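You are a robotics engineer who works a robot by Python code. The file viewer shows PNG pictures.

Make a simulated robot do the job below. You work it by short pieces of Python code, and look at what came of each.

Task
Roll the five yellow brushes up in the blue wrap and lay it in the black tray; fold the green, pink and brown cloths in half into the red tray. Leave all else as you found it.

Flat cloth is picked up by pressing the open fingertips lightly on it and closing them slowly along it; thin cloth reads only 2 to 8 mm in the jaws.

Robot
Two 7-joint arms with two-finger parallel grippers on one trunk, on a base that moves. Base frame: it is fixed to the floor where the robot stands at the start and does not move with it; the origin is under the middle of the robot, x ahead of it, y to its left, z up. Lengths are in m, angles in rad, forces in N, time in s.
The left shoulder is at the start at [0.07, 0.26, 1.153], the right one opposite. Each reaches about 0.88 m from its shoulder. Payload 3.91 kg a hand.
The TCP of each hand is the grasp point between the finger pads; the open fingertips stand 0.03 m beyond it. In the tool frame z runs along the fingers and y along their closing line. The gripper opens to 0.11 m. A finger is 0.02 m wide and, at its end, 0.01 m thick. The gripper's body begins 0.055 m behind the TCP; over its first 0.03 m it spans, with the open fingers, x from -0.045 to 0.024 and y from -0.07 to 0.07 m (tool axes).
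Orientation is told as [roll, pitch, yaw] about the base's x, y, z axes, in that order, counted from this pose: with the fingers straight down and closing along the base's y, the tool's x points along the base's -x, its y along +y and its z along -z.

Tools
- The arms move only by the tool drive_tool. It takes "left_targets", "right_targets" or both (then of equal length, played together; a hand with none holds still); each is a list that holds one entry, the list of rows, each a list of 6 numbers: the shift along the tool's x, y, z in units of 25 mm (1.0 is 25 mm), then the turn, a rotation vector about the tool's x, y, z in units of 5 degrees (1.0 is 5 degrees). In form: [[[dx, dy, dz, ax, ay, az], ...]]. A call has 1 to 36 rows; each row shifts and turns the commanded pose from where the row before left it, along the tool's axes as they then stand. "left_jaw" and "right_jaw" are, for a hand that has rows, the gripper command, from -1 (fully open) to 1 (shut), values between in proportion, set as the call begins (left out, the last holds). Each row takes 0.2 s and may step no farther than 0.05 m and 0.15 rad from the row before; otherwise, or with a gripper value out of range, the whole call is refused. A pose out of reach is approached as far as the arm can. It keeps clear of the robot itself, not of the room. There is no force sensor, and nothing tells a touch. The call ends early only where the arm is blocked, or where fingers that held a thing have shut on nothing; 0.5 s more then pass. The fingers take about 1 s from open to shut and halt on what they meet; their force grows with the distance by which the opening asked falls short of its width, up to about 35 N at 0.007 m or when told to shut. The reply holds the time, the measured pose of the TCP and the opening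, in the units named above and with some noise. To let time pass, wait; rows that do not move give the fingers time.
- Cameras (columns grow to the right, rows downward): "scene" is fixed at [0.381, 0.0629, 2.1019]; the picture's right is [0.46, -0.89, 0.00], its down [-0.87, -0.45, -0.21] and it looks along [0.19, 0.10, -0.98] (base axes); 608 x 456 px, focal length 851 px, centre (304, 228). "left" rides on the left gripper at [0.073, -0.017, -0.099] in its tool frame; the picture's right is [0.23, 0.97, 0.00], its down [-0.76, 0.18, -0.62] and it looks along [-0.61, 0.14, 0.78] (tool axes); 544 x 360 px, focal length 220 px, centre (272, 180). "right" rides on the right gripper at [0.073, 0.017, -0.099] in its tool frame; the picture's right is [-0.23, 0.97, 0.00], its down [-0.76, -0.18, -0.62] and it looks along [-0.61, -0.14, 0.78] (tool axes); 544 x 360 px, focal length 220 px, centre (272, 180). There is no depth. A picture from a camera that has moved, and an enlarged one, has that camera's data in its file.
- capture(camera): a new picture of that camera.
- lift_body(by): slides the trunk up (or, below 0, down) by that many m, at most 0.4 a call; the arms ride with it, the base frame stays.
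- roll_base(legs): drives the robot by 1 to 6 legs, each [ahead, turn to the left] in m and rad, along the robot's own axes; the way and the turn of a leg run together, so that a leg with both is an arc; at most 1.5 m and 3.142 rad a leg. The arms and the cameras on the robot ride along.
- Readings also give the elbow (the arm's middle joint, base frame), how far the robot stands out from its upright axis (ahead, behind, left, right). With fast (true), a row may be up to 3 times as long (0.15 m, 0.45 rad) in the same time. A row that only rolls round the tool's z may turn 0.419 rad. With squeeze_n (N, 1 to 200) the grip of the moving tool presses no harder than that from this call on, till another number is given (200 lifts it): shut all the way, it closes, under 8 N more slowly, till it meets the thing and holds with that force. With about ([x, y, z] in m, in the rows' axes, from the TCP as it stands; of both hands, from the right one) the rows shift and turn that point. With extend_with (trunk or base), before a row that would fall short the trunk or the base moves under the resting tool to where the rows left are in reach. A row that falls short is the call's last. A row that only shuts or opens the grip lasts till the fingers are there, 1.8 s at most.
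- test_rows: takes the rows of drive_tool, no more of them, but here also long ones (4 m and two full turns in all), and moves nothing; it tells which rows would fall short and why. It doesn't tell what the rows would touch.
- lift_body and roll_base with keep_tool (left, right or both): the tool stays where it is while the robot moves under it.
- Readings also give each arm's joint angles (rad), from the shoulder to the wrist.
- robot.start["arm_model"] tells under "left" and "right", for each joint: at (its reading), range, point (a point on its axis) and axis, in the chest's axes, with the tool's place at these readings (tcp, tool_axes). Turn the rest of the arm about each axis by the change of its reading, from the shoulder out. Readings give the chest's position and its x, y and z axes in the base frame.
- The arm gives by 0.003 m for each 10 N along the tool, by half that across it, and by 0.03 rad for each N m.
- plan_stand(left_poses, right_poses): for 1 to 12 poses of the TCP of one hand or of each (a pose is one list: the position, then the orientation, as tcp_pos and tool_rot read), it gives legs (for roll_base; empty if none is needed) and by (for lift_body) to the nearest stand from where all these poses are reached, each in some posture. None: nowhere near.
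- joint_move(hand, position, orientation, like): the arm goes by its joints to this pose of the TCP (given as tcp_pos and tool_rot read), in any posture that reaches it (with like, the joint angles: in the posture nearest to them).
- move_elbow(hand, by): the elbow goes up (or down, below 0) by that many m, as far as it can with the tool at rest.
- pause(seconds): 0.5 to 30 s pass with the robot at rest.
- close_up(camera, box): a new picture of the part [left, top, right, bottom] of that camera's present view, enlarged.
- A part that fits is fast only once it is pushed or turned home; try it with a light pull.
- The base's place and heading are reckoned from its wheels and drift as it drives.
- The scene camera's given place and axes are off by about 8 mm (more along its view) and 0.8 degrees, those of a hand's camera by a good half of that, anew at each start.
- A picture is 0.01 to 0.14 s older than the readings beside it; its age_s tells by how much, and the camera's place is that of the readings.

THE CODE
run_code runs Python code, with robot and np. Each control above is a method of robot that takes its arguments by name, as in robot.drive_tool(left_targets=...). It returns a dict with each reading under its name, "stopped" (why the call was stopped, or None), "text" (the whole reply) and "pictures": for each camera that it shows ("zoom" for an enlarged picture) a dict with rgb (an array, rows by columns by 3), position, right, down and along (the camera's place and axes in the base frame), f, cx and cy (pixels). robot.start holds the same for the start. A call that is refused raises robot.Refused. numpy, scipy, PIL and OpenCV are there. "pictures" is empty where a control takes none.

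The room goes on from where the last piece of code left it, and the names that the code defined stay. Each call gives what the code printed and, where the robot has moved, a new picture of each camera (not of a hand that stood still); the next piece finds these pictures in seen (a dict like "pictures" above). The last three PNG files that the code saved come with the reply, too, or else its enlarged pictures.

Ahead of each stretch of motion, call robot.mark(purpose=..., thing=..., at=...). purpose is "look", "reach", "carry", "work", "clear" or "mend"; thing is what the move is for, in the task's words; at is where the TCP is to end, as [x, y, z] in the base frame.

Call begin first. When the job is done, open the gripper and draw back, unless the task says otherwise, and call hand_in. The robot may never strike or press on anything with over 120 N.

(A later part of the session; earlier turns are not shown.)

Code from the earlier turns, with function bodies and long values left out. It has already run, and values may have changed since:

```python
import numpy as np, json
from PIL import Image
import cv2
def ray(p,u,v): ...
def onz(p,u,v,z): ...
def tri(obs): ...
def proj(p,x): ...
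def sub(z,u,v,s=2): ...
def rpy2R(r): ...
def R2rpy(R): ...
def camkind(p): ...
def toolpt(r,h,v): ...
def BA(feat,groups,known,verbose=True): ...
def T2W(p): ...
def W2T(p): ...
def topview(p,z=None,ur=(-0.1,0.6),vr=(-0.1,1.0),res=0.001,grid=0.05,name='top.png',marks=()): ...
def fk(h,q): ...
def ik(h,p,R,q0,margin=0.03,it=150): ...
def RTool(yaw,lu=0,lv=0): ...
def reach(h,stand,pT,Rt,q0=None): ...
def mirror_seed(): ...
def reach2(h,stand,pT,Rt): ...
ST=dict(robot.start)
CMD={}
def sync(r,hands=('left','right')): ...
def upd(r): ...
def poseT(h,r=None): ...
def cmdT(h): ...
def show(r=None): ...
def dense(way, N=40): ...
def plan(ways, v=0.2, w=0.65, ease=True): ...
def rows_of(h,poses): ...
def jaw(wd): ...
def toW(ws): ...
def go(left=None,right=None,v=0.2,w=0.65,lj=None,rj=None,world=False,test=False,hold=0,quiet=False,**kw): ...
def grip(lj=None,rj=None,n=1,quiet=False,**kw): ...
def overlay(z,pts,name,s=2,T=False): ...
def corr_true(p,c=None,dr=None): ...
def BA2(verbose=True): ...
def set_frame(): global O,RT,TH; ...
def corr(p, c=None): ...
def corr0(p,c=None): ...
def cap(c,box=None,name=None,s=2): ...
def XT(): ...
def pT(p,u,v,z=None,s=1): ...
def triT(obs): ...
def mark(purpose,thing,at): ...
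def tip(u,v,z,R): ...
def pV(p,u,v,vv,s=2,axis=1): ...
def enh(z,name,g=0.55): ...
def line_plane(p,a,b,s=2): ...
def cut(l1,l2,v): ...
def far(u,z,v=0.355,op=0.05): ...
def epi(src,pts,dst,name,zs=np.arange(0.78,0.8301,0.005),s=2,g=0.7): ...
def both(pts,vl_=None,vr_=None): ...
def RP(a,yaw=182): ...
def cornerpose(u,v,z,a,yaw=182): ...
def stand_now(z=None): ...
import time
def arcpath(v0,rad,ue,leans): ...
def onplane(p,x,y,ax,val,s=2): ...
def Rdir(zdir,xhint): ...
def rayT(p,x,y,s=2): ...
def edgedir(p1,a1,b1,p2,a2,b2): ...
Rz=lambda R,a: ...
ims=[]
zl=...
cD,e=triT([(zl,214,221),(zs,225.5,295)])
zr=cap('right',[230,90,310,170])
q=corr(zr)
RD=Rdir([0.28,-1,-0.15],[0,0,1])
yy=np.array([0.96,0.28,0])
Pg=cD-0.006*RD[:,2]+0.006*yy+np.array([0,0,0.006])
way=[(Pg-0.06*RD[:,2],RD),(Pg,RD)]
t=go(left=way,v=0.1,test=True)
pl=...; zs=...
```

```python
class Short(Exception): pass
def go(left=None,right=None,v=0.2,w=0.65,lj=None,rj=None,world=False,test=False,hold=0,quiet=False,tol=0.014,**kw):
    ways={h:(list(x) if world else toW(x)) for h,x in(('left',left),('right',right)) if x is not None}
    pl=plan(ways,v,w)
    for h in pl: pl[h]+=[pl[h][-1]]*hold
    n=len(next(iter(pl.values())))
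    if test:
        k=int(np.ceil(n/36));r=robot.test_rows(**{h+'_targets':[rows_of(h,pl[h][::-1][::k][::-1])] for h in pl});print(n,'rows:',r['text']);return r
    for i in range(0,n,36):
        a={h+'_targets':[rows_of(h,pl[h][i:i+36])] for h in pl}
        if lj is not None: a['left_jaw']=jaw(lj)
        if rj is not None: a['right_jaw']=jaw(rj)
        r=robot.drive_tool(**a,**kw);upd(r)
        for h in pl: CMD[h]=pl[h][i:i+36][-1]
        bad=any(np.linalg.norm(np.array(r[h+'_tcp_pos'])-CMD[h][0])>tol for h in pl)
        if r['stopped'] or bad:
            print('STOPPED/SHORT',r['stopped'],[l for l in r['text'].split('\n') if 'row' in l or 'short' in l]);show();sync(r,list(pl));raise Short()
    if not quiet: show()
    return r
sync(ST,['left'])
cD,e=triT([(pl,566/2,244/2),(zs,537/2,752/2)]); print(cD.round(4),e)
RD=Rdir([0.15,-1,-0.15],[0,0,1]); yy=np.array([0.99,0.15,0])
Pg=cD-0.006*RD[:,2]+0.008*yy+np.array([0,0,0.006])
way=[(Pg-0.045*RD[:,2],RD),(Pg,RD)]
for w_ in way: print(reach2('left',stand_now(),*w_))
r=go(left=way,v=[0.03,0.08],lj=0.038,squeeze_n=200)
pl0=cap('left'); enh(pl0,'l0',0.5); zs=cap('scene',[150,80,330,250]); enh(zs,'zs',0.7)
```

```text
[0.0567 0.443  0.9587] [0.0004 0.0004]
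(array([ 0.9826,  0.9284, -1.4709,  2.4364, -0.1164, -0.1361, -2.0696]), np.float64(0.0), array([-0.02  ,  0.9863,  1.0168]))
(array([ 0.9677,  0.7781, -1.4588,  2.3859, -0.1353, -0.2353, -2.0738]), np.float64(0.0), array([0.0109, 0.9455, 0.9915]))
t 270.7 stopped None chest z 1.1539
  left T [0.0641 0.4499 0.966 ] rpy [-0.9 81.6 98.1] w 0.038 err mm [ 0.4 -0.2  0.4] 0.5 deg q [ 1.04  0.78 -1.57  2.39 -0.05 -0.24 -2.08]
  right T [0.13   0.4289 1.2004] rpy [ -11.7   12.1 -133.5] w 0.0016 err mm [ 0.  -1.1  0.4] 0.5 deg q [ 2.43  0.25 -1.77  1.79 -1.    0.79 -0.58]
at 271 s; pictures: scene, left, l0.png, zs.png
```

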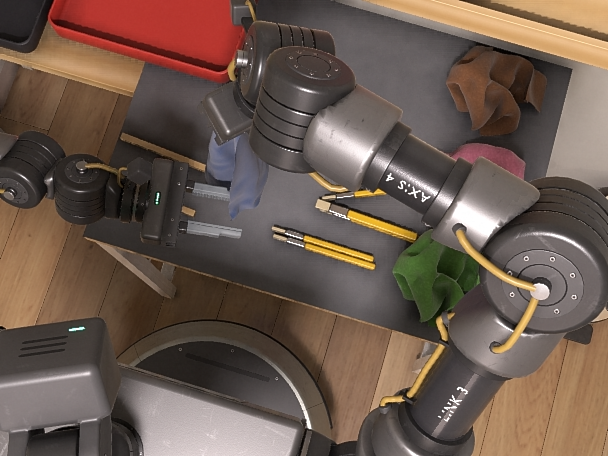

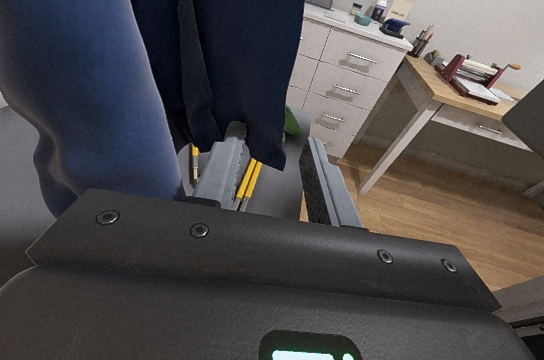

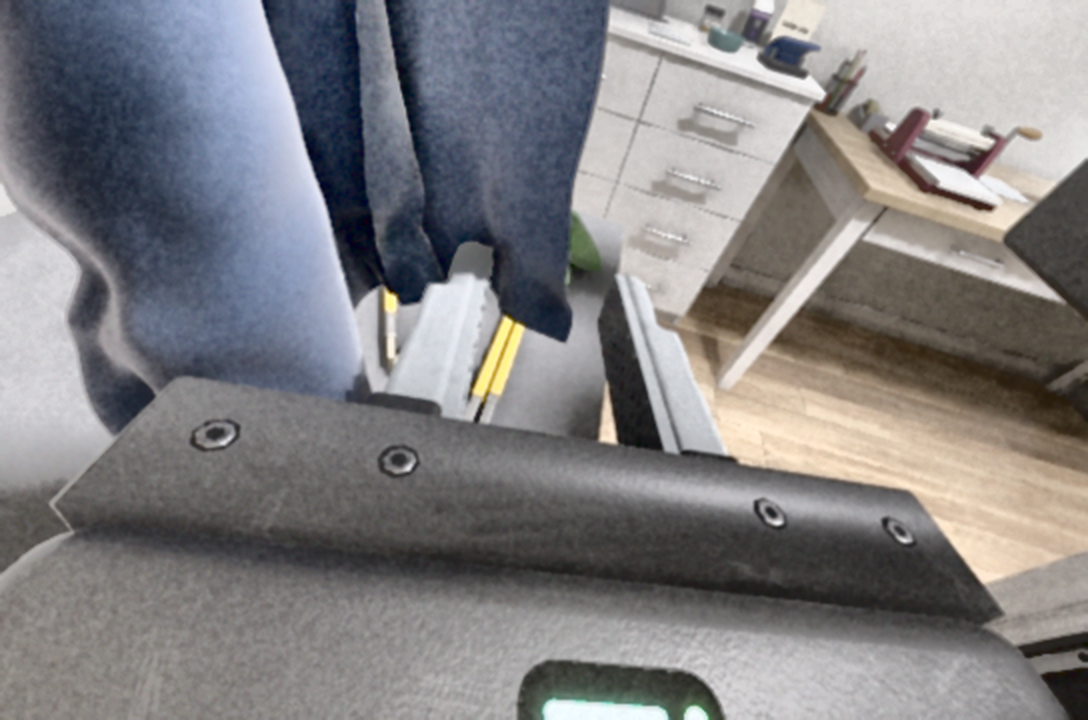

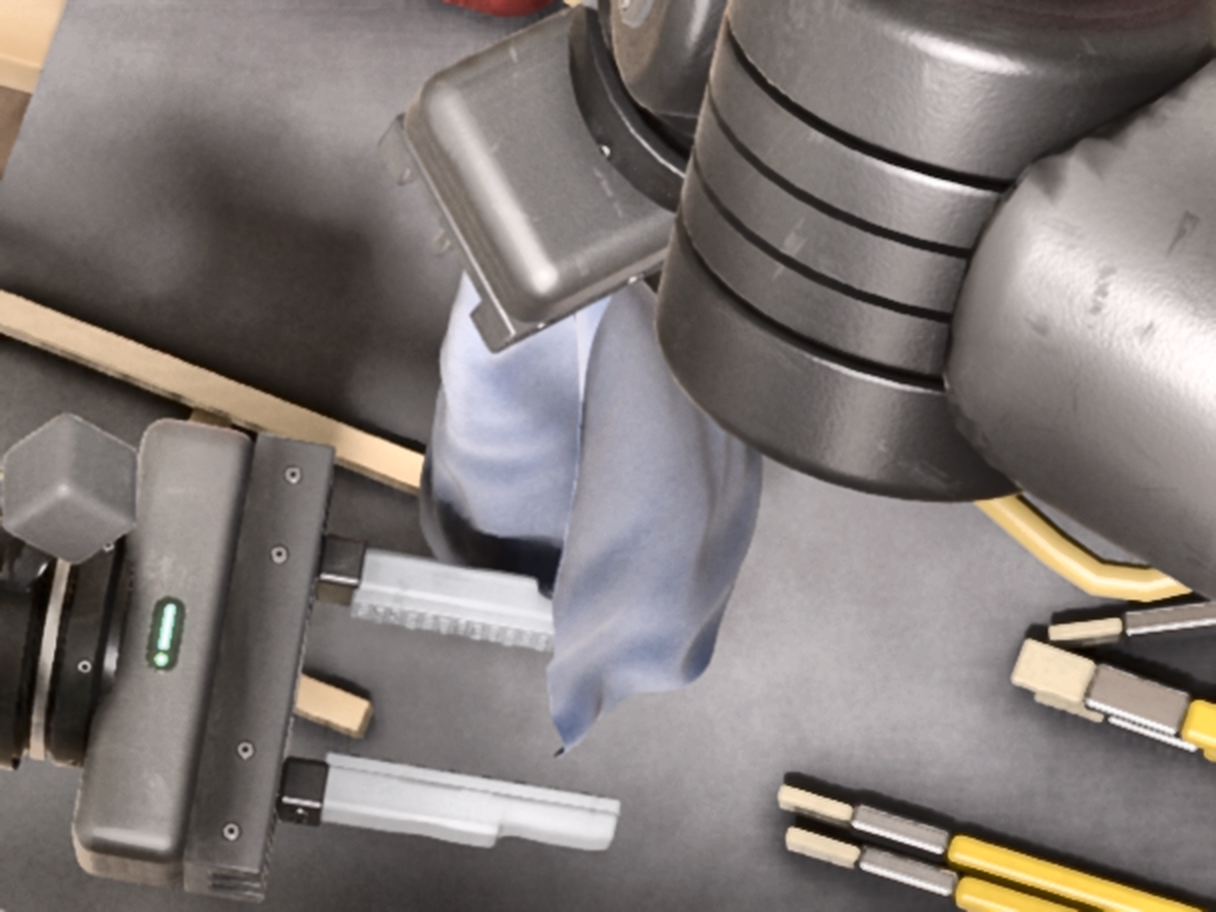

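```python
r=grip(lj=0,squeeze_n=15)
def Rh(lean,inw,xh=(0,-1,0)):
    a,b=np.radians([lean,inw]);return Rdir([np.sin(a)*np.cos(b),np.sin(b),-np.cos(a)*np.cos(b)],xh)
L=[tip(0.11,0.48,0.99,Rdir([0.15,-0.85,-0.5],[0,-0.5,0.85])),tip(0.15,0.51,1.06,Rh(22,-35)),tip(0.21,0.515,1.11,Rh(42,-18))]
R_=[tip(0.135,0.39,1.16,Rdir([0.1,0.3,-0.95],[1,0,0])),tip(0.15,0.33,1.135,Rdir([0.35,0.3,-0.9],[0.6,-0.8,0])),tip(0.21,0.285,1.11,Rh(42,18))]
st=stand_now()
for l,r_ in zip(L,R_):
    print(np.linalg.norm(l[0]+0.03*l[1][:,2]-r_[0]-0.03*r_[1][:,2]).round(3),reach2('left',st,*l),reach2('right',st,*r_))
t=go(left=L,right=R_,v=0.15,test=True)
pl=cap('left'); enh(pl,'l',0.5)
```

```text
t 273.0 stopped None chest z 1.1539
  left T [0.0645 0.4501 0.9664] rpy [-0.6 81.6 98.3] w 0.0016 err mm [0.7 0.1 0.8] 0.3 deg q [ 1.04  0.78 -1.57  2.39 -0.05 -0.24 -2.08]
  right T [0.1301 0.4288 1.2004] rpy [ -11.7   12.1 -133.5] w 0.0016 err mm [ 0.1 -1.2  0.4] 0.5 deg q [ 2.43  0.25 -1.77  1.79 -1.    0.79 -0.58]
0.194 (array([ 1.4426,  0.8483, -1.4537,  2.4018, -0.6016, -0.1538, -1.6178]), np.float64(0.0), array([0.0406, 0.9652, 1.1228])) (array([ 2.1707,  0.3713, -1.3537,  1.916 , -1.436 ,  0.5505,  0.1836]), np.float64(0.0), array([0.0656, 0.0722, 1.3648]))
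0.195 (array([ 1.9302,  0.6743, -1.4705,  2.3561, -1.0372, -0.0238, -1.4557]), np.float64(0.0), array([0.0627, 0.9139, 1.2678])) (array([ 2.1402,  0.5481, -1.3249,  2.2186, -1.4361,  0.303 ,  1.1676]), np.float64(0.0), array([0.0505, 0.0098, 1.3429]))
0.23 (array([ 2.2575,  0.4302, -1.7081,  2.3035, -1.1743, -0.2211, -1.3267]), np.float64(0.0), array([0.0476, 0.8316, 1.377 ])) (array([ 2.201 ,  0.7026, -1.6329,  2.3818, -1.2225, -0.1739,  1.6284]), np.float64(0.0), array([ 0.0199, -0.0396,  1.3343]))
19 rows: every row is in reach
at 273 s; pictures: scene, left, l.png
```

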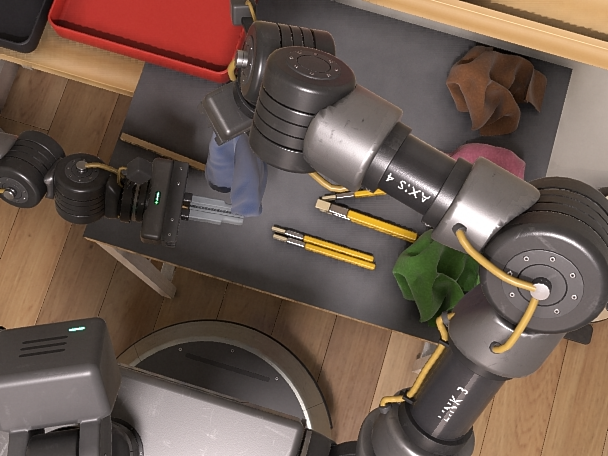

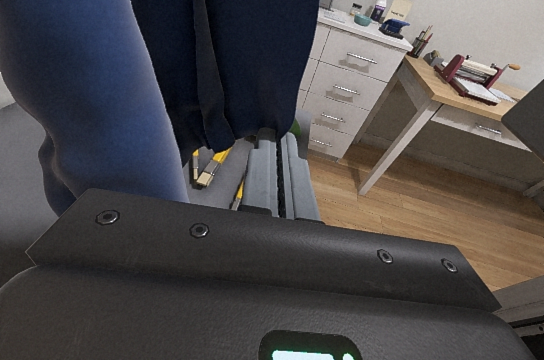

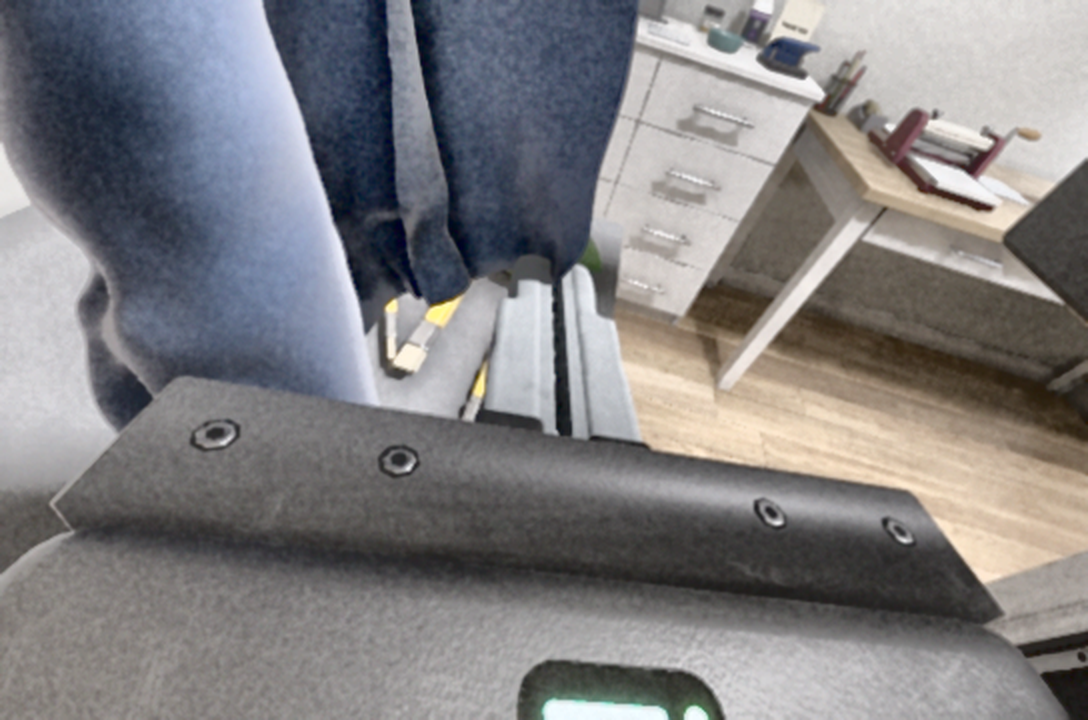

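```python
R_=[tip(0.135,0.40,1.172,Rdir([0.1,0.3,-0.95],[1,0,0])),tip(0.15,0.335,1.15,Rdir([0.35,0.3,-0.9],[0.6,-0.8,0])),tip(0.22,0.285,1.11,Rh(42,18))]
L[2]=tip(0.22,0.515,1.11,Rh(42,-18))
mark('mend','blue wrap: spread it between both hands',[0.2,0.40,1.13])
r=go(left=L,right=R_,v=0.15)
pl=cap('left'); enh(pl,'l',0.5); pr=cap('right'); enh(pr,'r',0.5); zs=cap('scene',[150,20,420,220]); enh(zs,'zs',0.7)
print(W2T(ST['left_elbow']),W2T(ST['right_elbow']))
```

```text
t 277.5 stopped None chest z 1.1537
  left T [0.2014 0.5236 1.1327] rpy [-43.7  13.8  77.5] w 0.0016 err mm [ 0.5 -0.7  1.5] 0.6 deg q [ 2.2   0.44 -1.66  2.26 -1.21 -0.23 -1.37]
  right T [0.2006 0.277  1.1312] rpy [-43.3 -13.8 102.5] w 0.0016 err mm [-0.3  1.3 -0. ] 0.6 deg q [ 2.23  0.71 -1.71  2.34 -1.15 -0.18  1.58]
[0.0569 0.8354 1.362 ] [ 0.0154 -0.0409  1.34  ]
at 279 s; pictures: scene, right, left, l.png, r.png, zs.png
```

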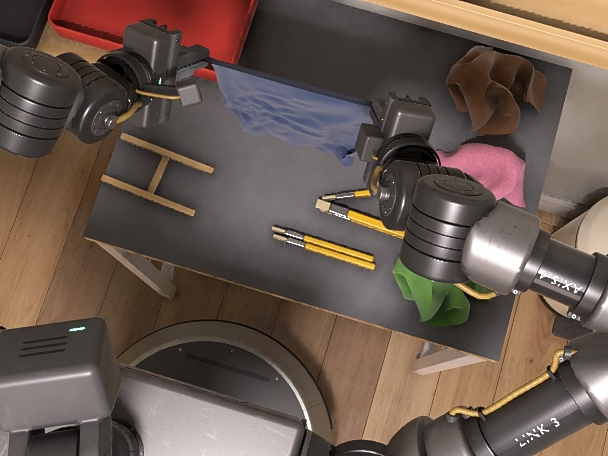

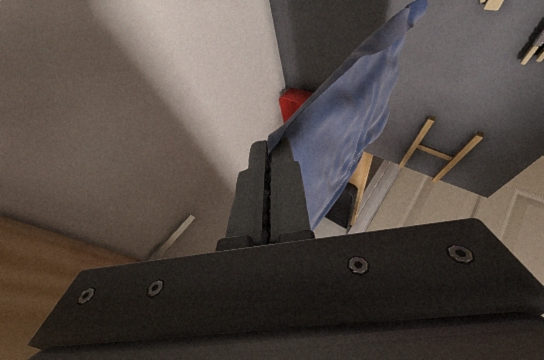

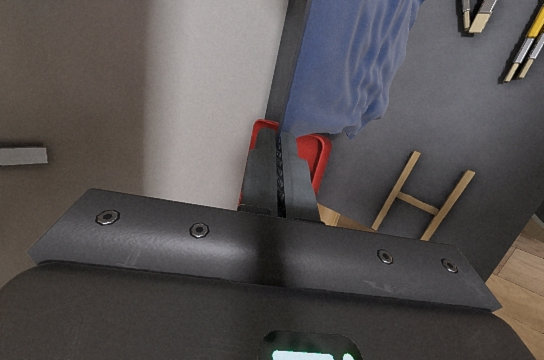

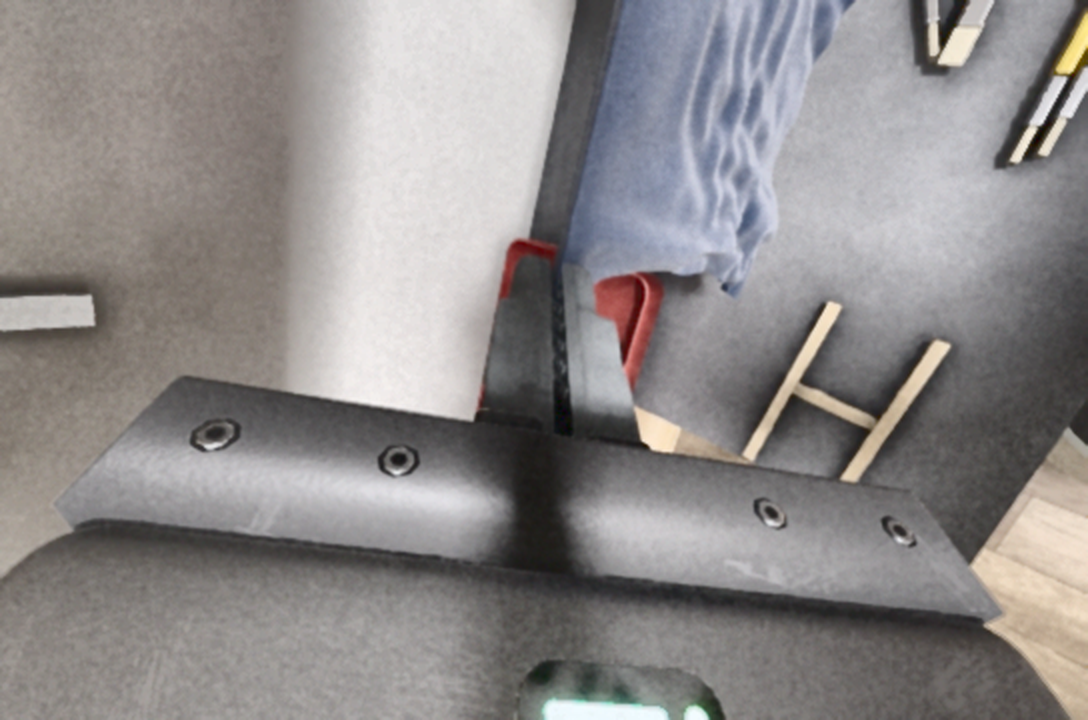

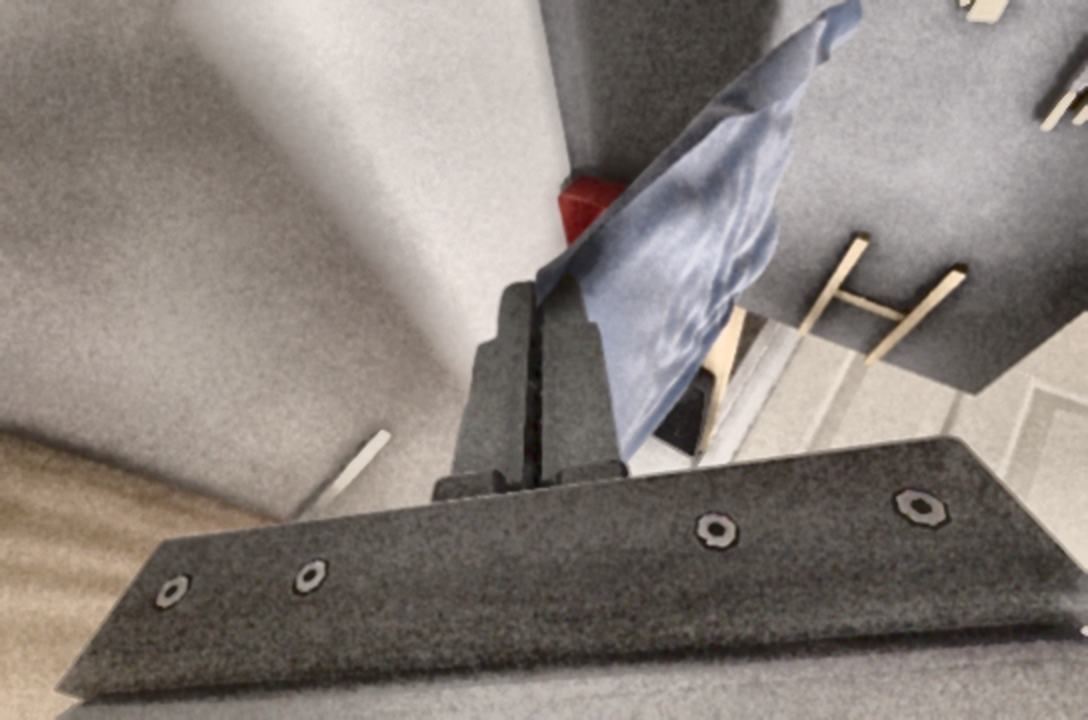

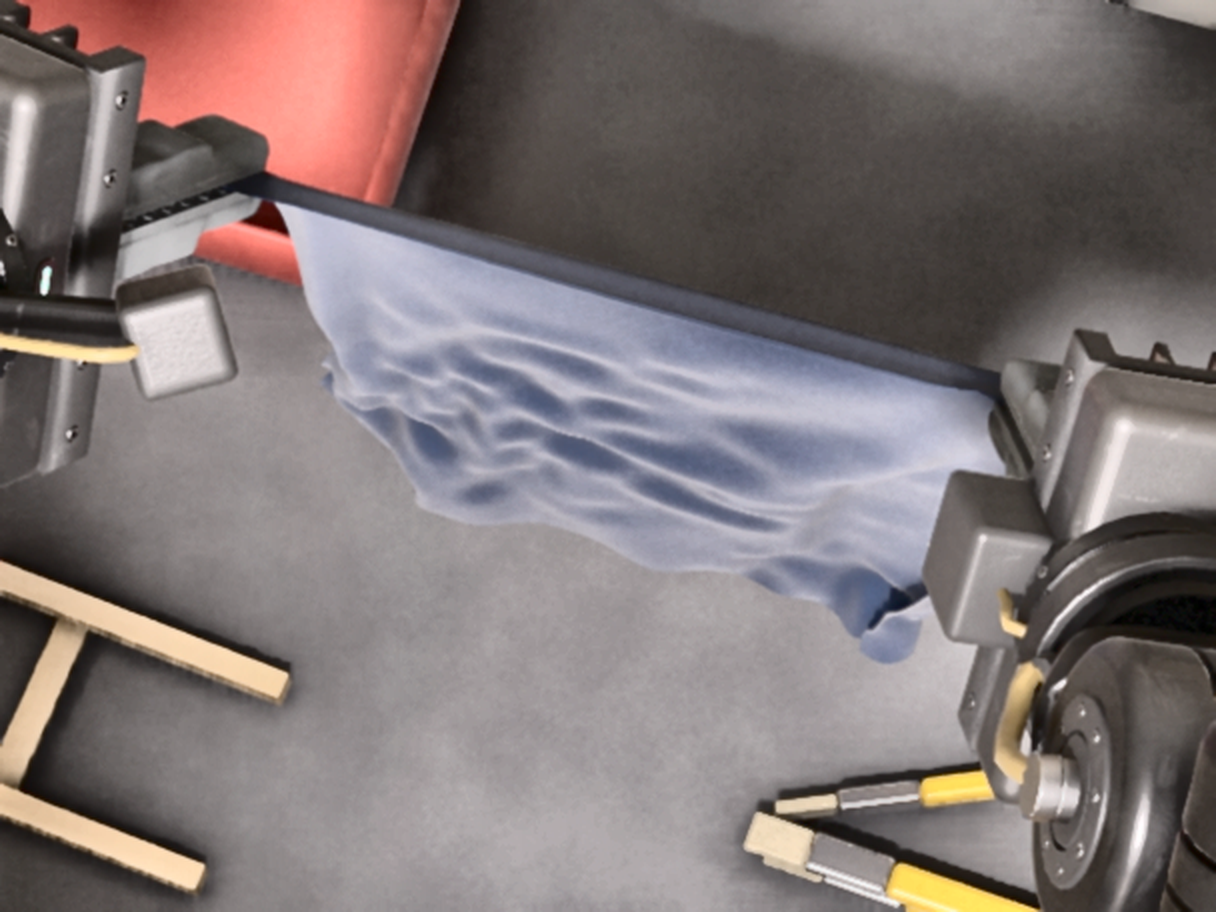

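```python
print('bracket end',triT([(pl,93/2,310/2),(pr,385/2,436/2)]))
print('B',triT([(zs,890/2,655/2),(pr,858/2,12/2)]))
print('C',triT([(zs,327/2,380/2),(pl,735/2,295/2)]))
print('mid',triT([(zs,420/2,503/2),(pl,775/2,230/2)]))
for x,y in [(0,432),(150,475),(285,520)]: print('shelf back edge',onplane(pr,x,y,0,0.5).round(3))
print('bracket',onplane(pr,310,510,0,0.5).round(3),onplane(pl,0,313,0,0.5).round(3),onplane(pl,93,310,0,0.5).round(3))
```

```text
bracket end (array([0.4919, 0.6048, 1.1828]), array([0.0021, 0.0021]))
B (array([0.2064, 0.3077, 0.8669]), array([0.0011, 0.0011]))
C (array([0.2057, 0.5057, 0.9649]), array([0.0107, 0.0107]))
mid (array([0.2051, 0.4708, 0.8914]), array([0.0006, 0.0006]))
shelf back edge [0.5   0.345 1.311]
shelf back edge [0.5   0.435 1.308]
shelf back edge [0.5   0.584 1.31 ]
bracket [0.5   0.603 1.292] [0.5   0.608 1.216] [0.5   0.608 1.18 ]
at 279 s; pictures: none, as the robot has not moved
```

```python
P=[(0.35,1.10,52,18),(0.462,1.065,57,18),(0.468,1.038,57,18),(0.435,1.018,55,18),(0.33,0.905,42,14),(0.245,0.815,30,10),(0.222,0.797,26,10)]
L=[tip(u,0.514,z,Rh(a,-b)) for u,z,a,b in P]; R_=[tip(u,0.286,z,Rh(a,b)) for u,z,a,b in P]
st=stand_now()
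for l,r_ in zip(L,R_):
    a=reach2('left',st,*l);b=reach2('right',st,*r_);print(a[1],a[0].round(2),a[2].round(2),b[1],b[0].round(2),b[2].round(2))
t=go(left=L,right=R_,v=0.14,test=True)
if 'every row' in t['text']:
    mark('mend','blue wrap: lay it flat again',[0.21,0.40,0.823])
    r=go(left=L,right=R_,v=[0.2,0.15,0.08,0.1,0.13,0.13,0.08])
    pl=cap('left'); enh(pl,'l',0.6); pr=cap('right'); enh(pr,'r',0.6); zs=cap('scene',[190,0,450,195]); enh(zs,'zs',0.7)
```

```text
0.0 [ 0.86 -0.37 -0.01  1.96 -0.17 -1.91  1.72] [0.06 0.57 0.95] 0.0 [ 1.72  0.66 -1.26  1.96 -1.28 -0.48  1.04] [ 0.08 -0.03  1.21]
0.0 [ 2.04  0.3  -2.15  1.55 -0.5  -0.35 -2.06] [0.11 0.79 1.31] 0.0 [ 1.47  0.56 -1.11  1.55 -1.   -0.58  0.46] [0.1  0.01 1.13]
0.0 [ 2.    0.29 -2.19  1.53 -0.44 -0.38 -2.08] [0.11 0.79 1.29] 0.0 [ 1.4   0.55 -1.1   1.53 -0.94 -0.6   0.39] [0.1  0.01 1.11]
0.0 [ 1.99  0.33 -2.15  1.66 -0.5  -0.45 -2.04] [0.11 0.8  1.29] 0.0 [ 1.4   0.6  -1.14  1.67 -0.98 -0.62  0.52] [ 0.09 -0.01  1.11]
0.0 [ 1.86  0.31 -2.11  1.9  -0.75 -0.58 -1.77] [0.13 0.79 1.24] 0.0 [ 1.37  0.64 -1.35  1.94 -1.16 -0.69  0.97] [ 0.09 -0.02  1.1 ]
0.0 [ 1.74  0.23 -2.12  1.98 -0.9  -0.58 -1.54] [0.14 0.76 1.2 ] 0.0 [ 1.34  0.59 -1.53  2.05 -1.28 -0.69  1.27] [ 0.09 -0.    1.08]
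0.0 [ 1.7   0.23 -2.12  2.   -0.91 -0.56 -1.52] [0.14 0.76 1.19] 0.0 [ 1.34  0.59 -1.57  2.07 -1.28 -0.65  1.32] [ 0.09 -0.    1.08]
23 rows: every row is in reach
t 284.8 stopped None chest z 1.1544
  left T [0.2106 0.5179 0.8257] rpy [-26.8   9.   85.4] w 0.0016 err mm [ 1.6 -1.3  2.1] 0.5 deg q [ 1.58  0.29 -1.93  1.99 -1.08 -0.6  -1.57]
  right T [0.2067 0.2809 0.823 ] rpy [-26.4  -9.3  94.3] w 0.0016 err mm [-2.4  0.1 -0.6] 0.3 deg q [ 1.59  0.55 -1.97  2.1  -0.98 -0.61  1.38]
at 285 s; pictures: scene, right, left, l.png, r.png, zs.png
```

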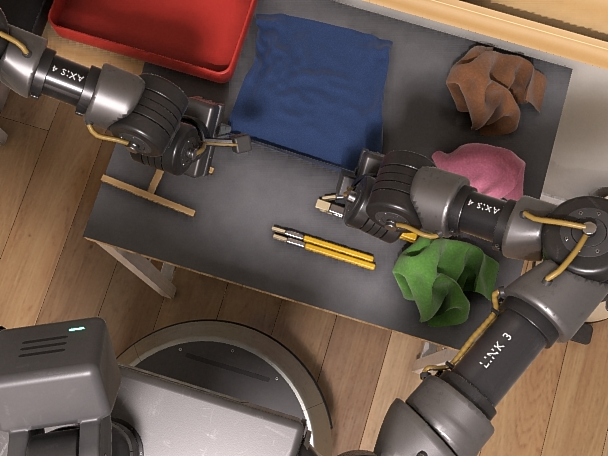

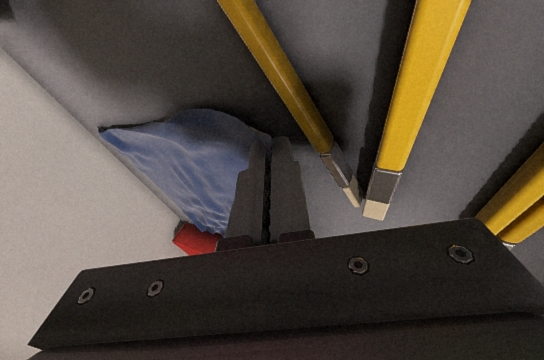

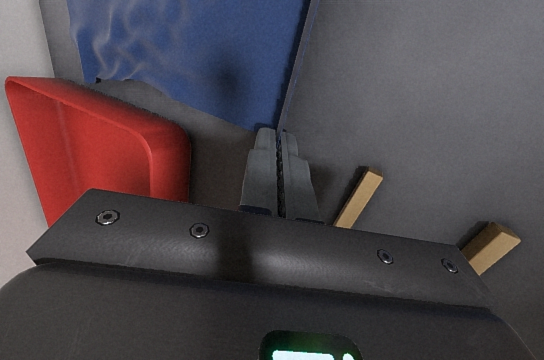

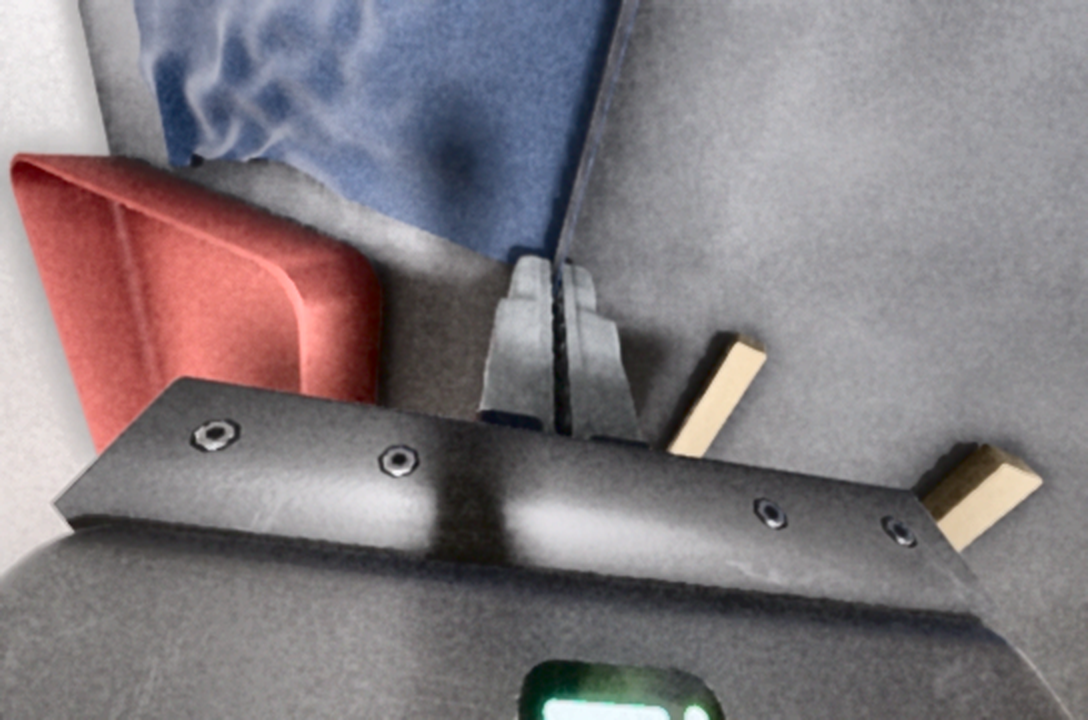

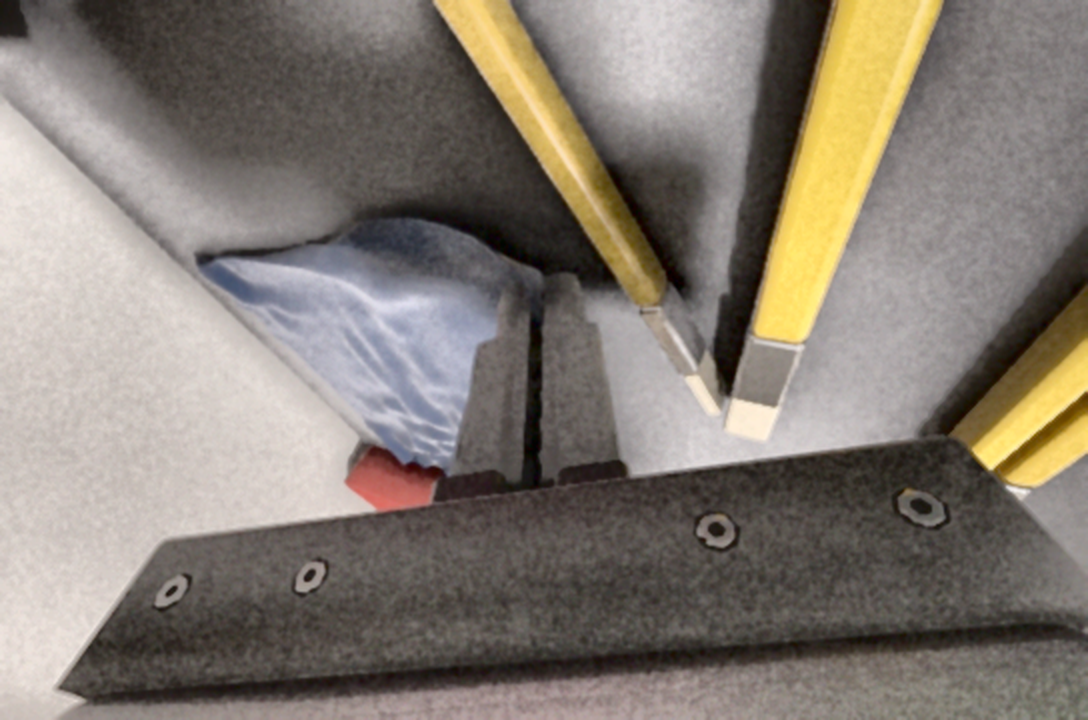

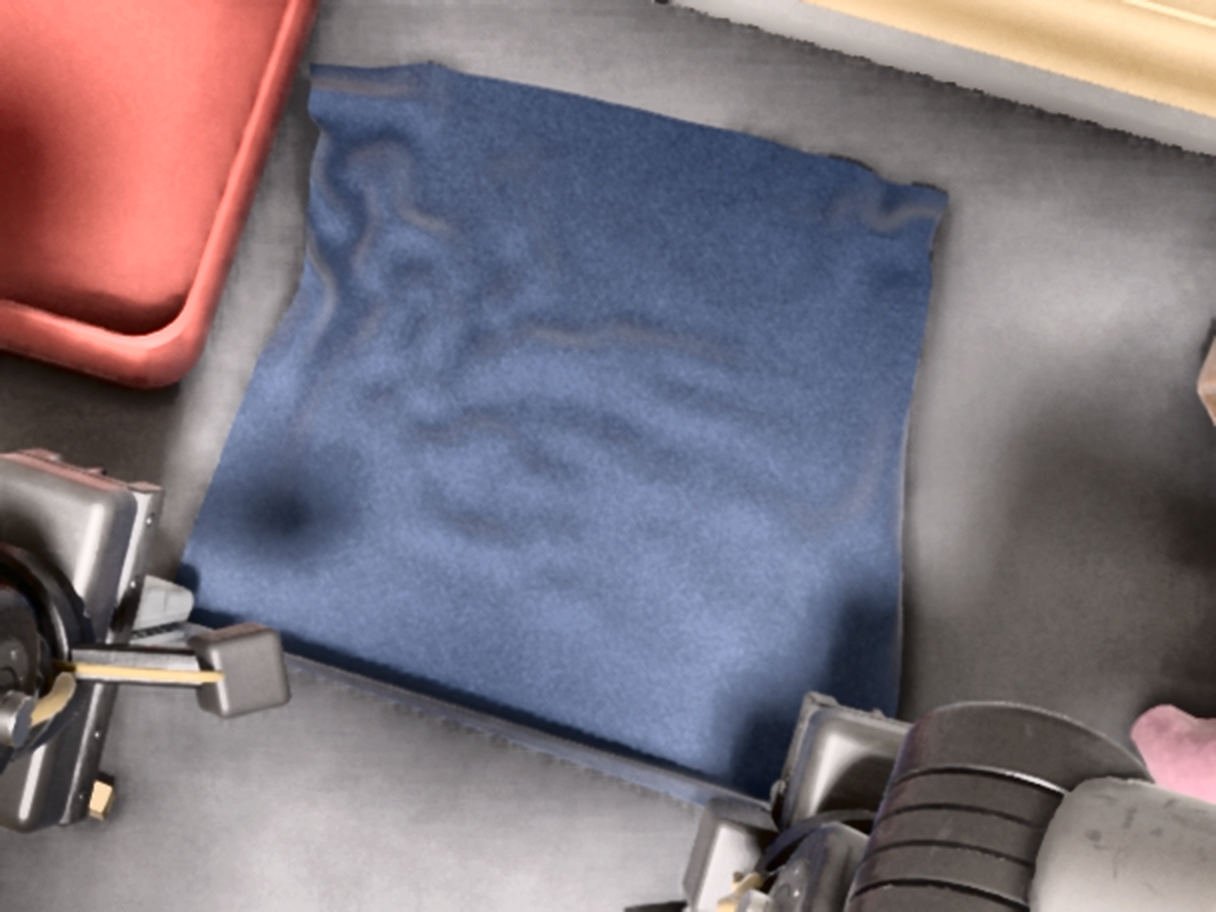

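```python
mark('reach','yellow brushes (the single one and the stacked two)',[0.16,0.29,0.813])
grip(rj=0.016,squeeze_n=200,quiet=True)
Pr,Rr=cmdT('right')
way=[(Pr-0.03*Rr[:,2],Rr),(np.array([0.163,0.29,0.852]),RTool(90))]
r=go(right=way[:1],v=0.1,quiet=True)
r=go(right=way[1:],v=0.1,rj=0.082)
pr=cap('right'); enh(pr,'r',0.6); pl=cap('left'); enh(pl,'l',0.6)
a=topview(pr,z=0.795,ur=(0.05,0.28),vr=(0.2,0.42),res=0.0003,grid=0.02,name=None); Image.fromarray((255*(a/255.)**0.65).astype(np.uint8)).save('topr.png')
```

```text
t 288.2 stopped None chest z 1.1539
  left T [0.2098 0.5192 0.8244] rpy [-26.6   8.9  85.7] w 0.0016 err mm [ 0.7 -0.   0.8] 0.3 deg q [ 1.58  0.29 -1.93  1.99 -1.09 -0.6  -1.57]
  right T [0.1608 0.2894 0.8519] rpy [ 0.4 -0.2 90. ] w 0.082 err mm [-2.2 -0.6 -0.1] 0.5 deg q [ 1.74  0.37 -1.97  1.98 -1.2   0.02  1.58]
at 288 s; pictures: scene, right, r.png, l.png, topr.png
```

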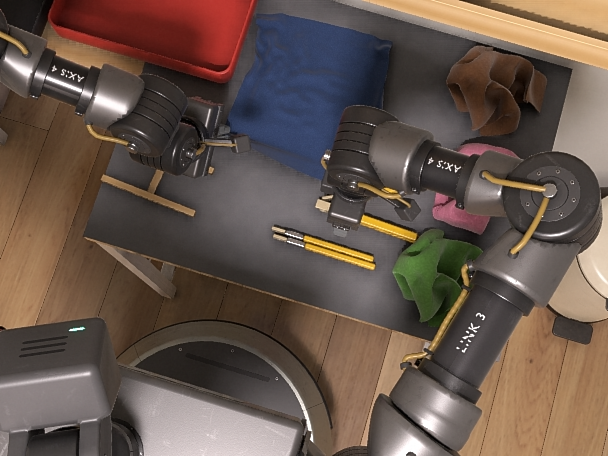

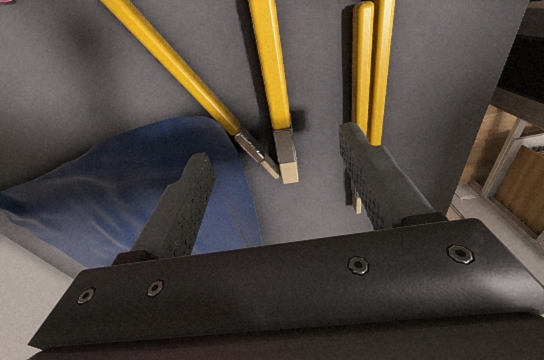

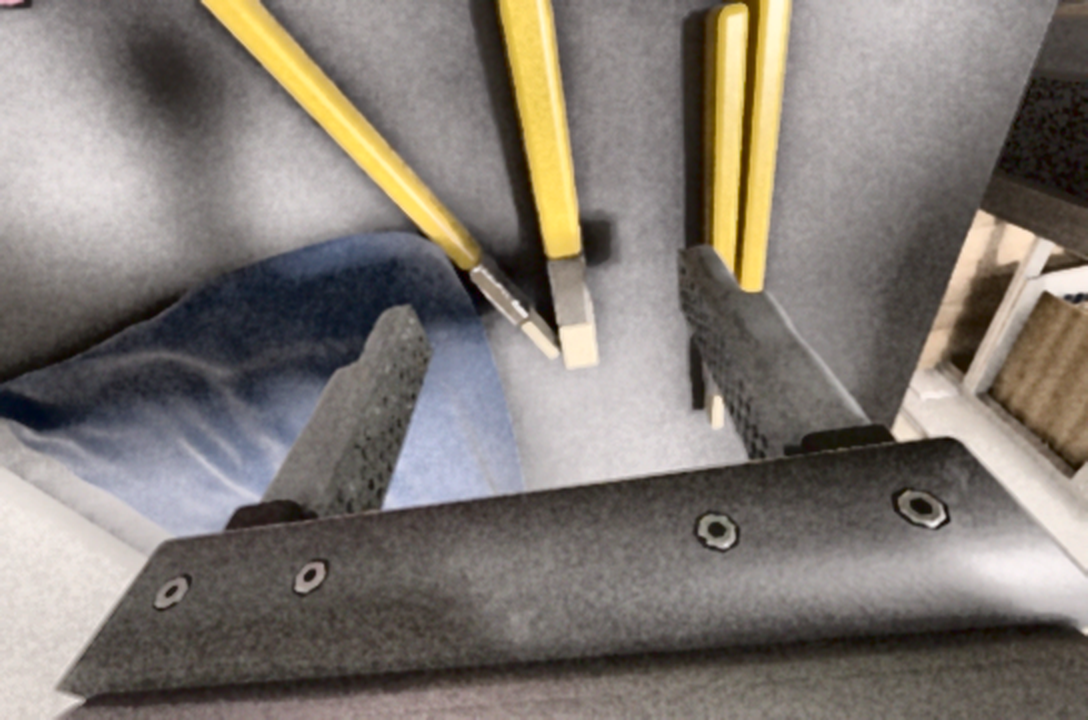

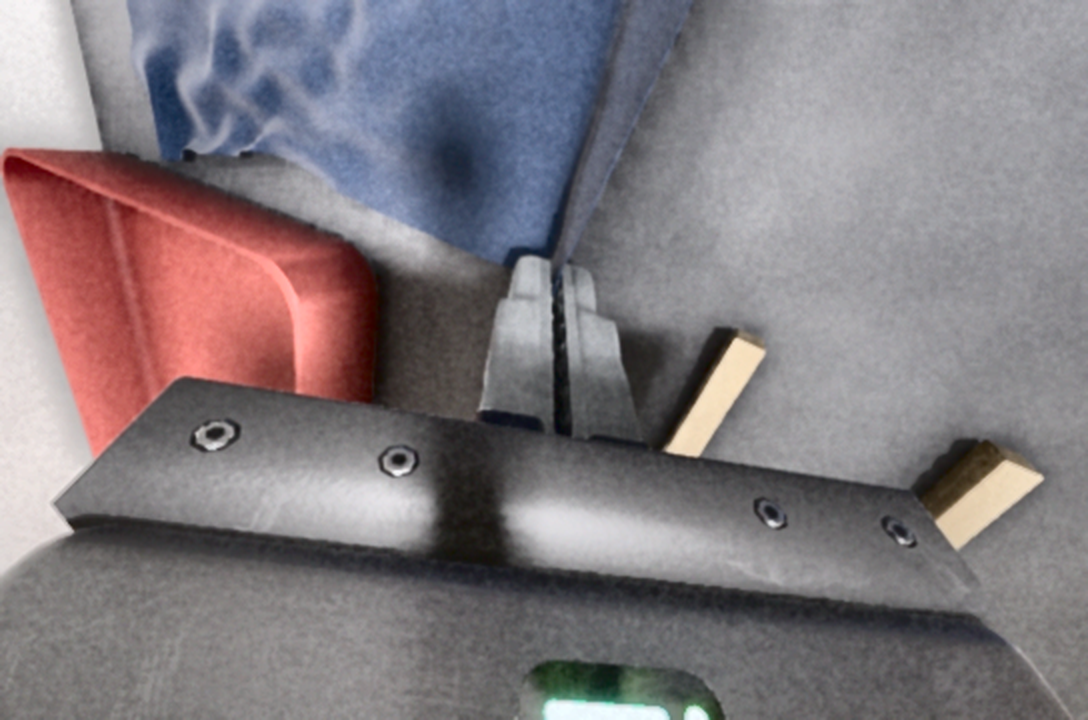

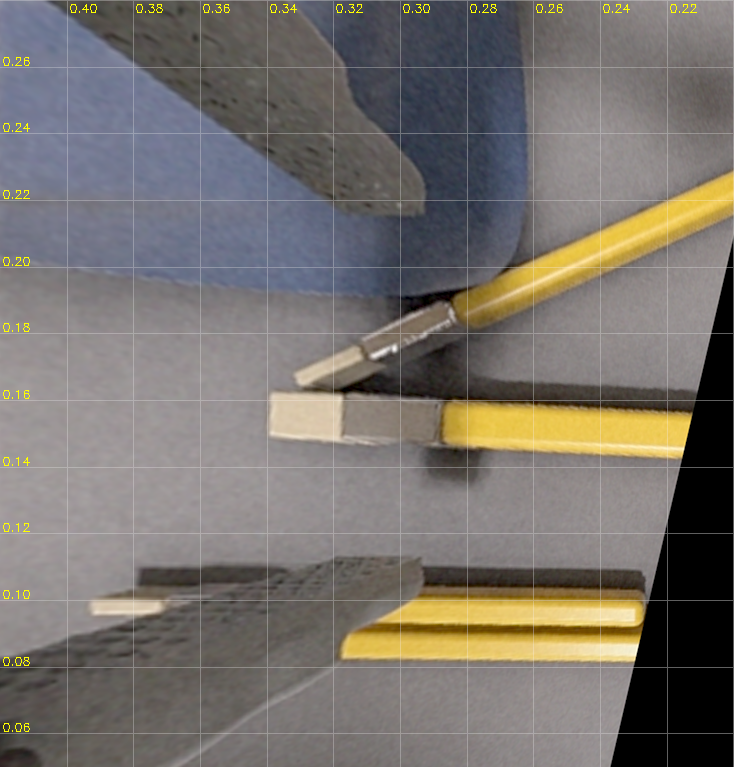

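```python
RV=RTool(90)
r=go(right=[(np.array([0.18,0.243,0.835]),RV),(np.array([0.18,0.243,0.8125]),RV)],v=[0.12,0.06],rj=0.08,quiet=True)
r=go(right=[(np.array([0.160,0.243,0.8125]),RV)],v=0.011,rj=0,squeeze_n=10,hold=5)
pr=cap('right'); enh(pr,'r',0.6); zs=cap('scene',[250,130,450,280]); enh(zs,'zs',0.7)
```

```text
t 293.6 stopped None chest z 1.1538
  left T [0.2098 0.5192 0.8244] rpy [-26.5   8.9  85.7] w 0.0016 err mm [ 0.7 -0.   0.8] 0.2 deg q [ 1.58  0.29 -1.93  1.99 -1.09 -0.6  -1.57]
  right T [0.1573 0.2425 0.8121] rpy [ 0.4 -0.2 90. ] w 0.0274 err mm [-2.7 -0.5 -0.4] 0.5 deg q [ 1.66  0.48 -2.01  1.98 -1.17 -0.07  1.46]
at 295 s; pictures: scene, right, r.png, zs.png
```

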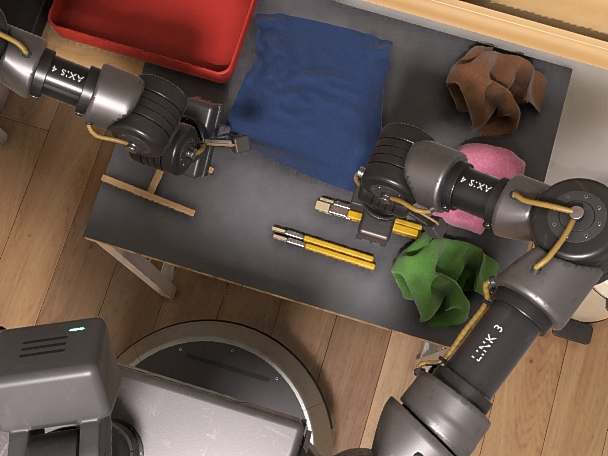

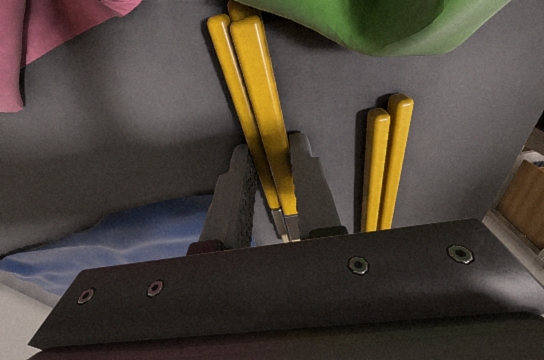

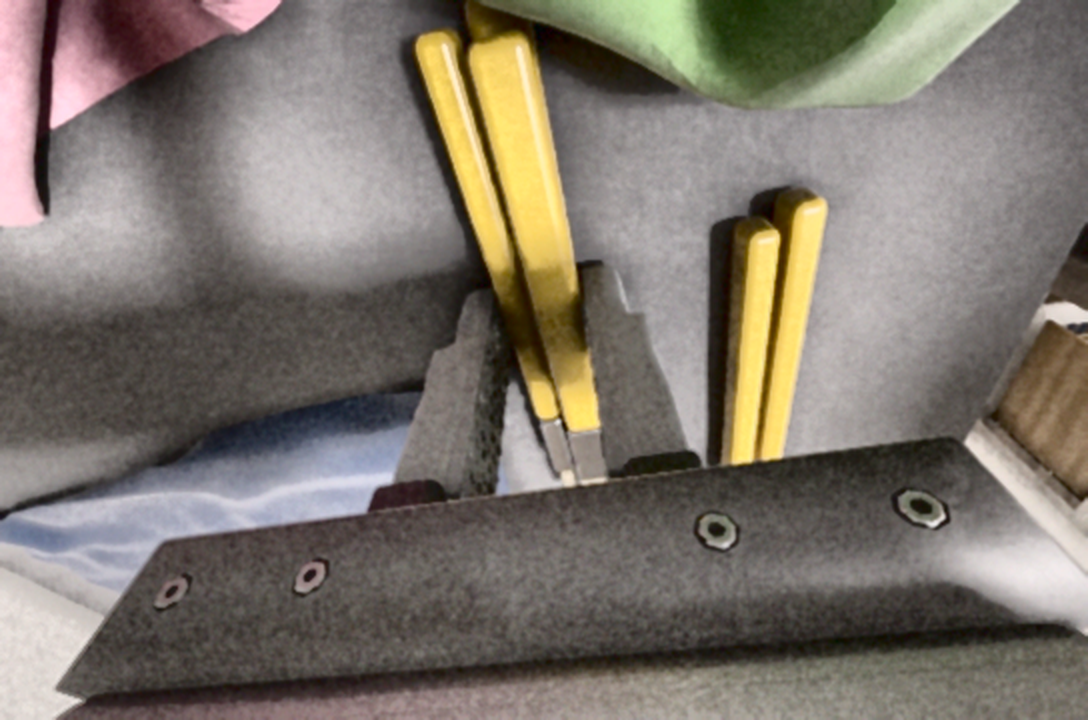

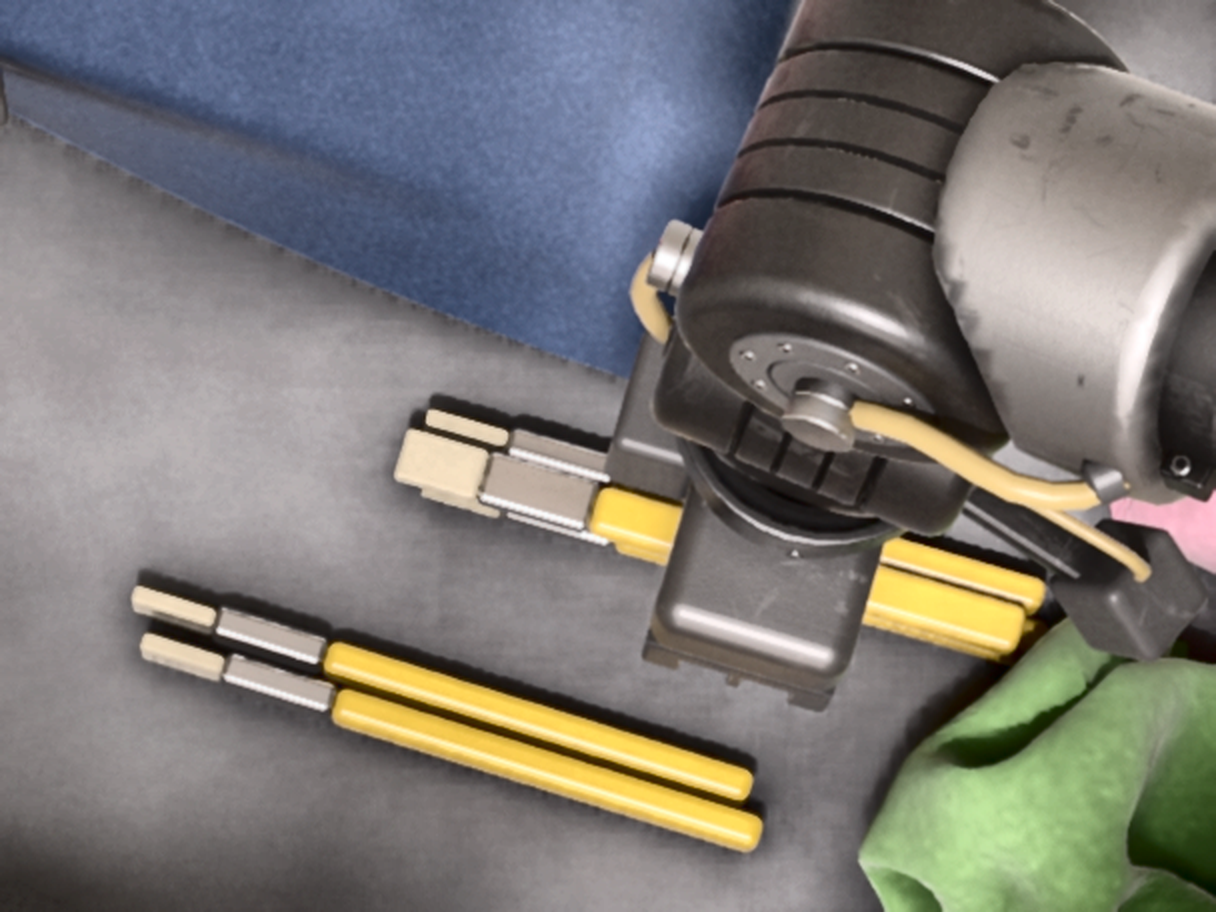

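```python
print(reach2('right',stand_now(),[0.305,0.385,0.812],RV),reach2('right',stand_now(),[0.305,0.385,0.85],RV))
mark('carry','yellow brushes: gather all five',[0.115,0.30,0.8125])
r=go(right=[(np.array([0.158,0.27,0.8145]),RV),(np.array([0.1365,0.301,0.8125]),RV)],v=0.07)
grip(rj=0.032,squeeze_n=200,quiet=True)
r=go(right=[(np.array([0.1365,0.301,0.836]),RV)],v=0.07,quiet=True)
r=go(right=[(np.array([0.1175,0.298,0.836]),RV),(np.array([0.1175,0.298,0.8125]),RV)],v=[0.025,0.06],rj=0.08)
pr=cap('right'); enh(pr,'r0',0.6)
r=grip(rj=0,n=6,squeeze_n=10)
pr=cap('right'); enh(pr,'r',0.6); zs=cap('scene',[220,0,450,290]); enh(zs,'zs',0.7)
```

```text
(array([ 1.5126, -0.0163, -1.7878,  0.958 , -1.3603,  0.0754,  0.9889]), np.float64(0.0), array([0.1463, 0.2176, 1.1253])) (array([ 1.5798, -0.0031, -1.7699,  1.0092, -1.4066,  0.1131,  1.0209]), np.float64(0.0), array([0.1478, 0.2127, 1.1512]))
t 296.8 stopped None chest z 1.1554
  left T [0.2098 0.5192 0.8245] rpy [-26.6   8.9  85.7] w 0.0016 err mm [ 0.7 -0.   0.9] 0.3 deg q [ 1.58  0.29 -1.93  1.98 -1.08 -0.6  -1.57]
  right T [0.1345 0.3005 0.8128] rpy [ 0.4 -0.2 90. ] w 0.0232 err mm [-2.  -0.5  0.3] 0.5 deg q [ 1.65  0.34 -1.99  2.01 -1.18 -0.09  1.64]
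t 300.3 stopped None chest z 1.1554
  left T [0.2098 0.5192 0.8245] rpy [-26.6   8.9  85.7] w 0.0016 err mm [ 0.7 -0.   0.9] 0.3 deg q [ 1.58  0.29 -1.93  1.98 -1.08 -0.6  -1.57]
  right T [0.1154 0.2969 0.8124] rpy [ 0.4 -0.3 90. ] w 0.0802 err mm [-2.1 -1.1 -0.1] 0.5 deg q [ 1.63  0.35 -1.98  2.09 -1.2  -0.13  1.7 ]
t 306.5 stopped None chest z 1.1531
  left T [0.2096 0.5193 0.8245] rpy [-26.6   8.9  85.7] w 0.0016 err mm [0.6 0.1 0.9] 0.3 deg q [ 1.58  0.29 -1.93  1.99 -1.09 -0.6  -1.57]
  right T [0.1158 0.2976 0.8132] rpy [ 0.6 -0.3 89.9] w 0.0414 err mm [-1.7 -0.4  0.7] 0.7 deg q [ 1.65  0.35 -1.99  2.09 -1.18 -0.11  1.7 ]
at 308 s; pictures: scene, right, r0.png, r.png, zs.png
```

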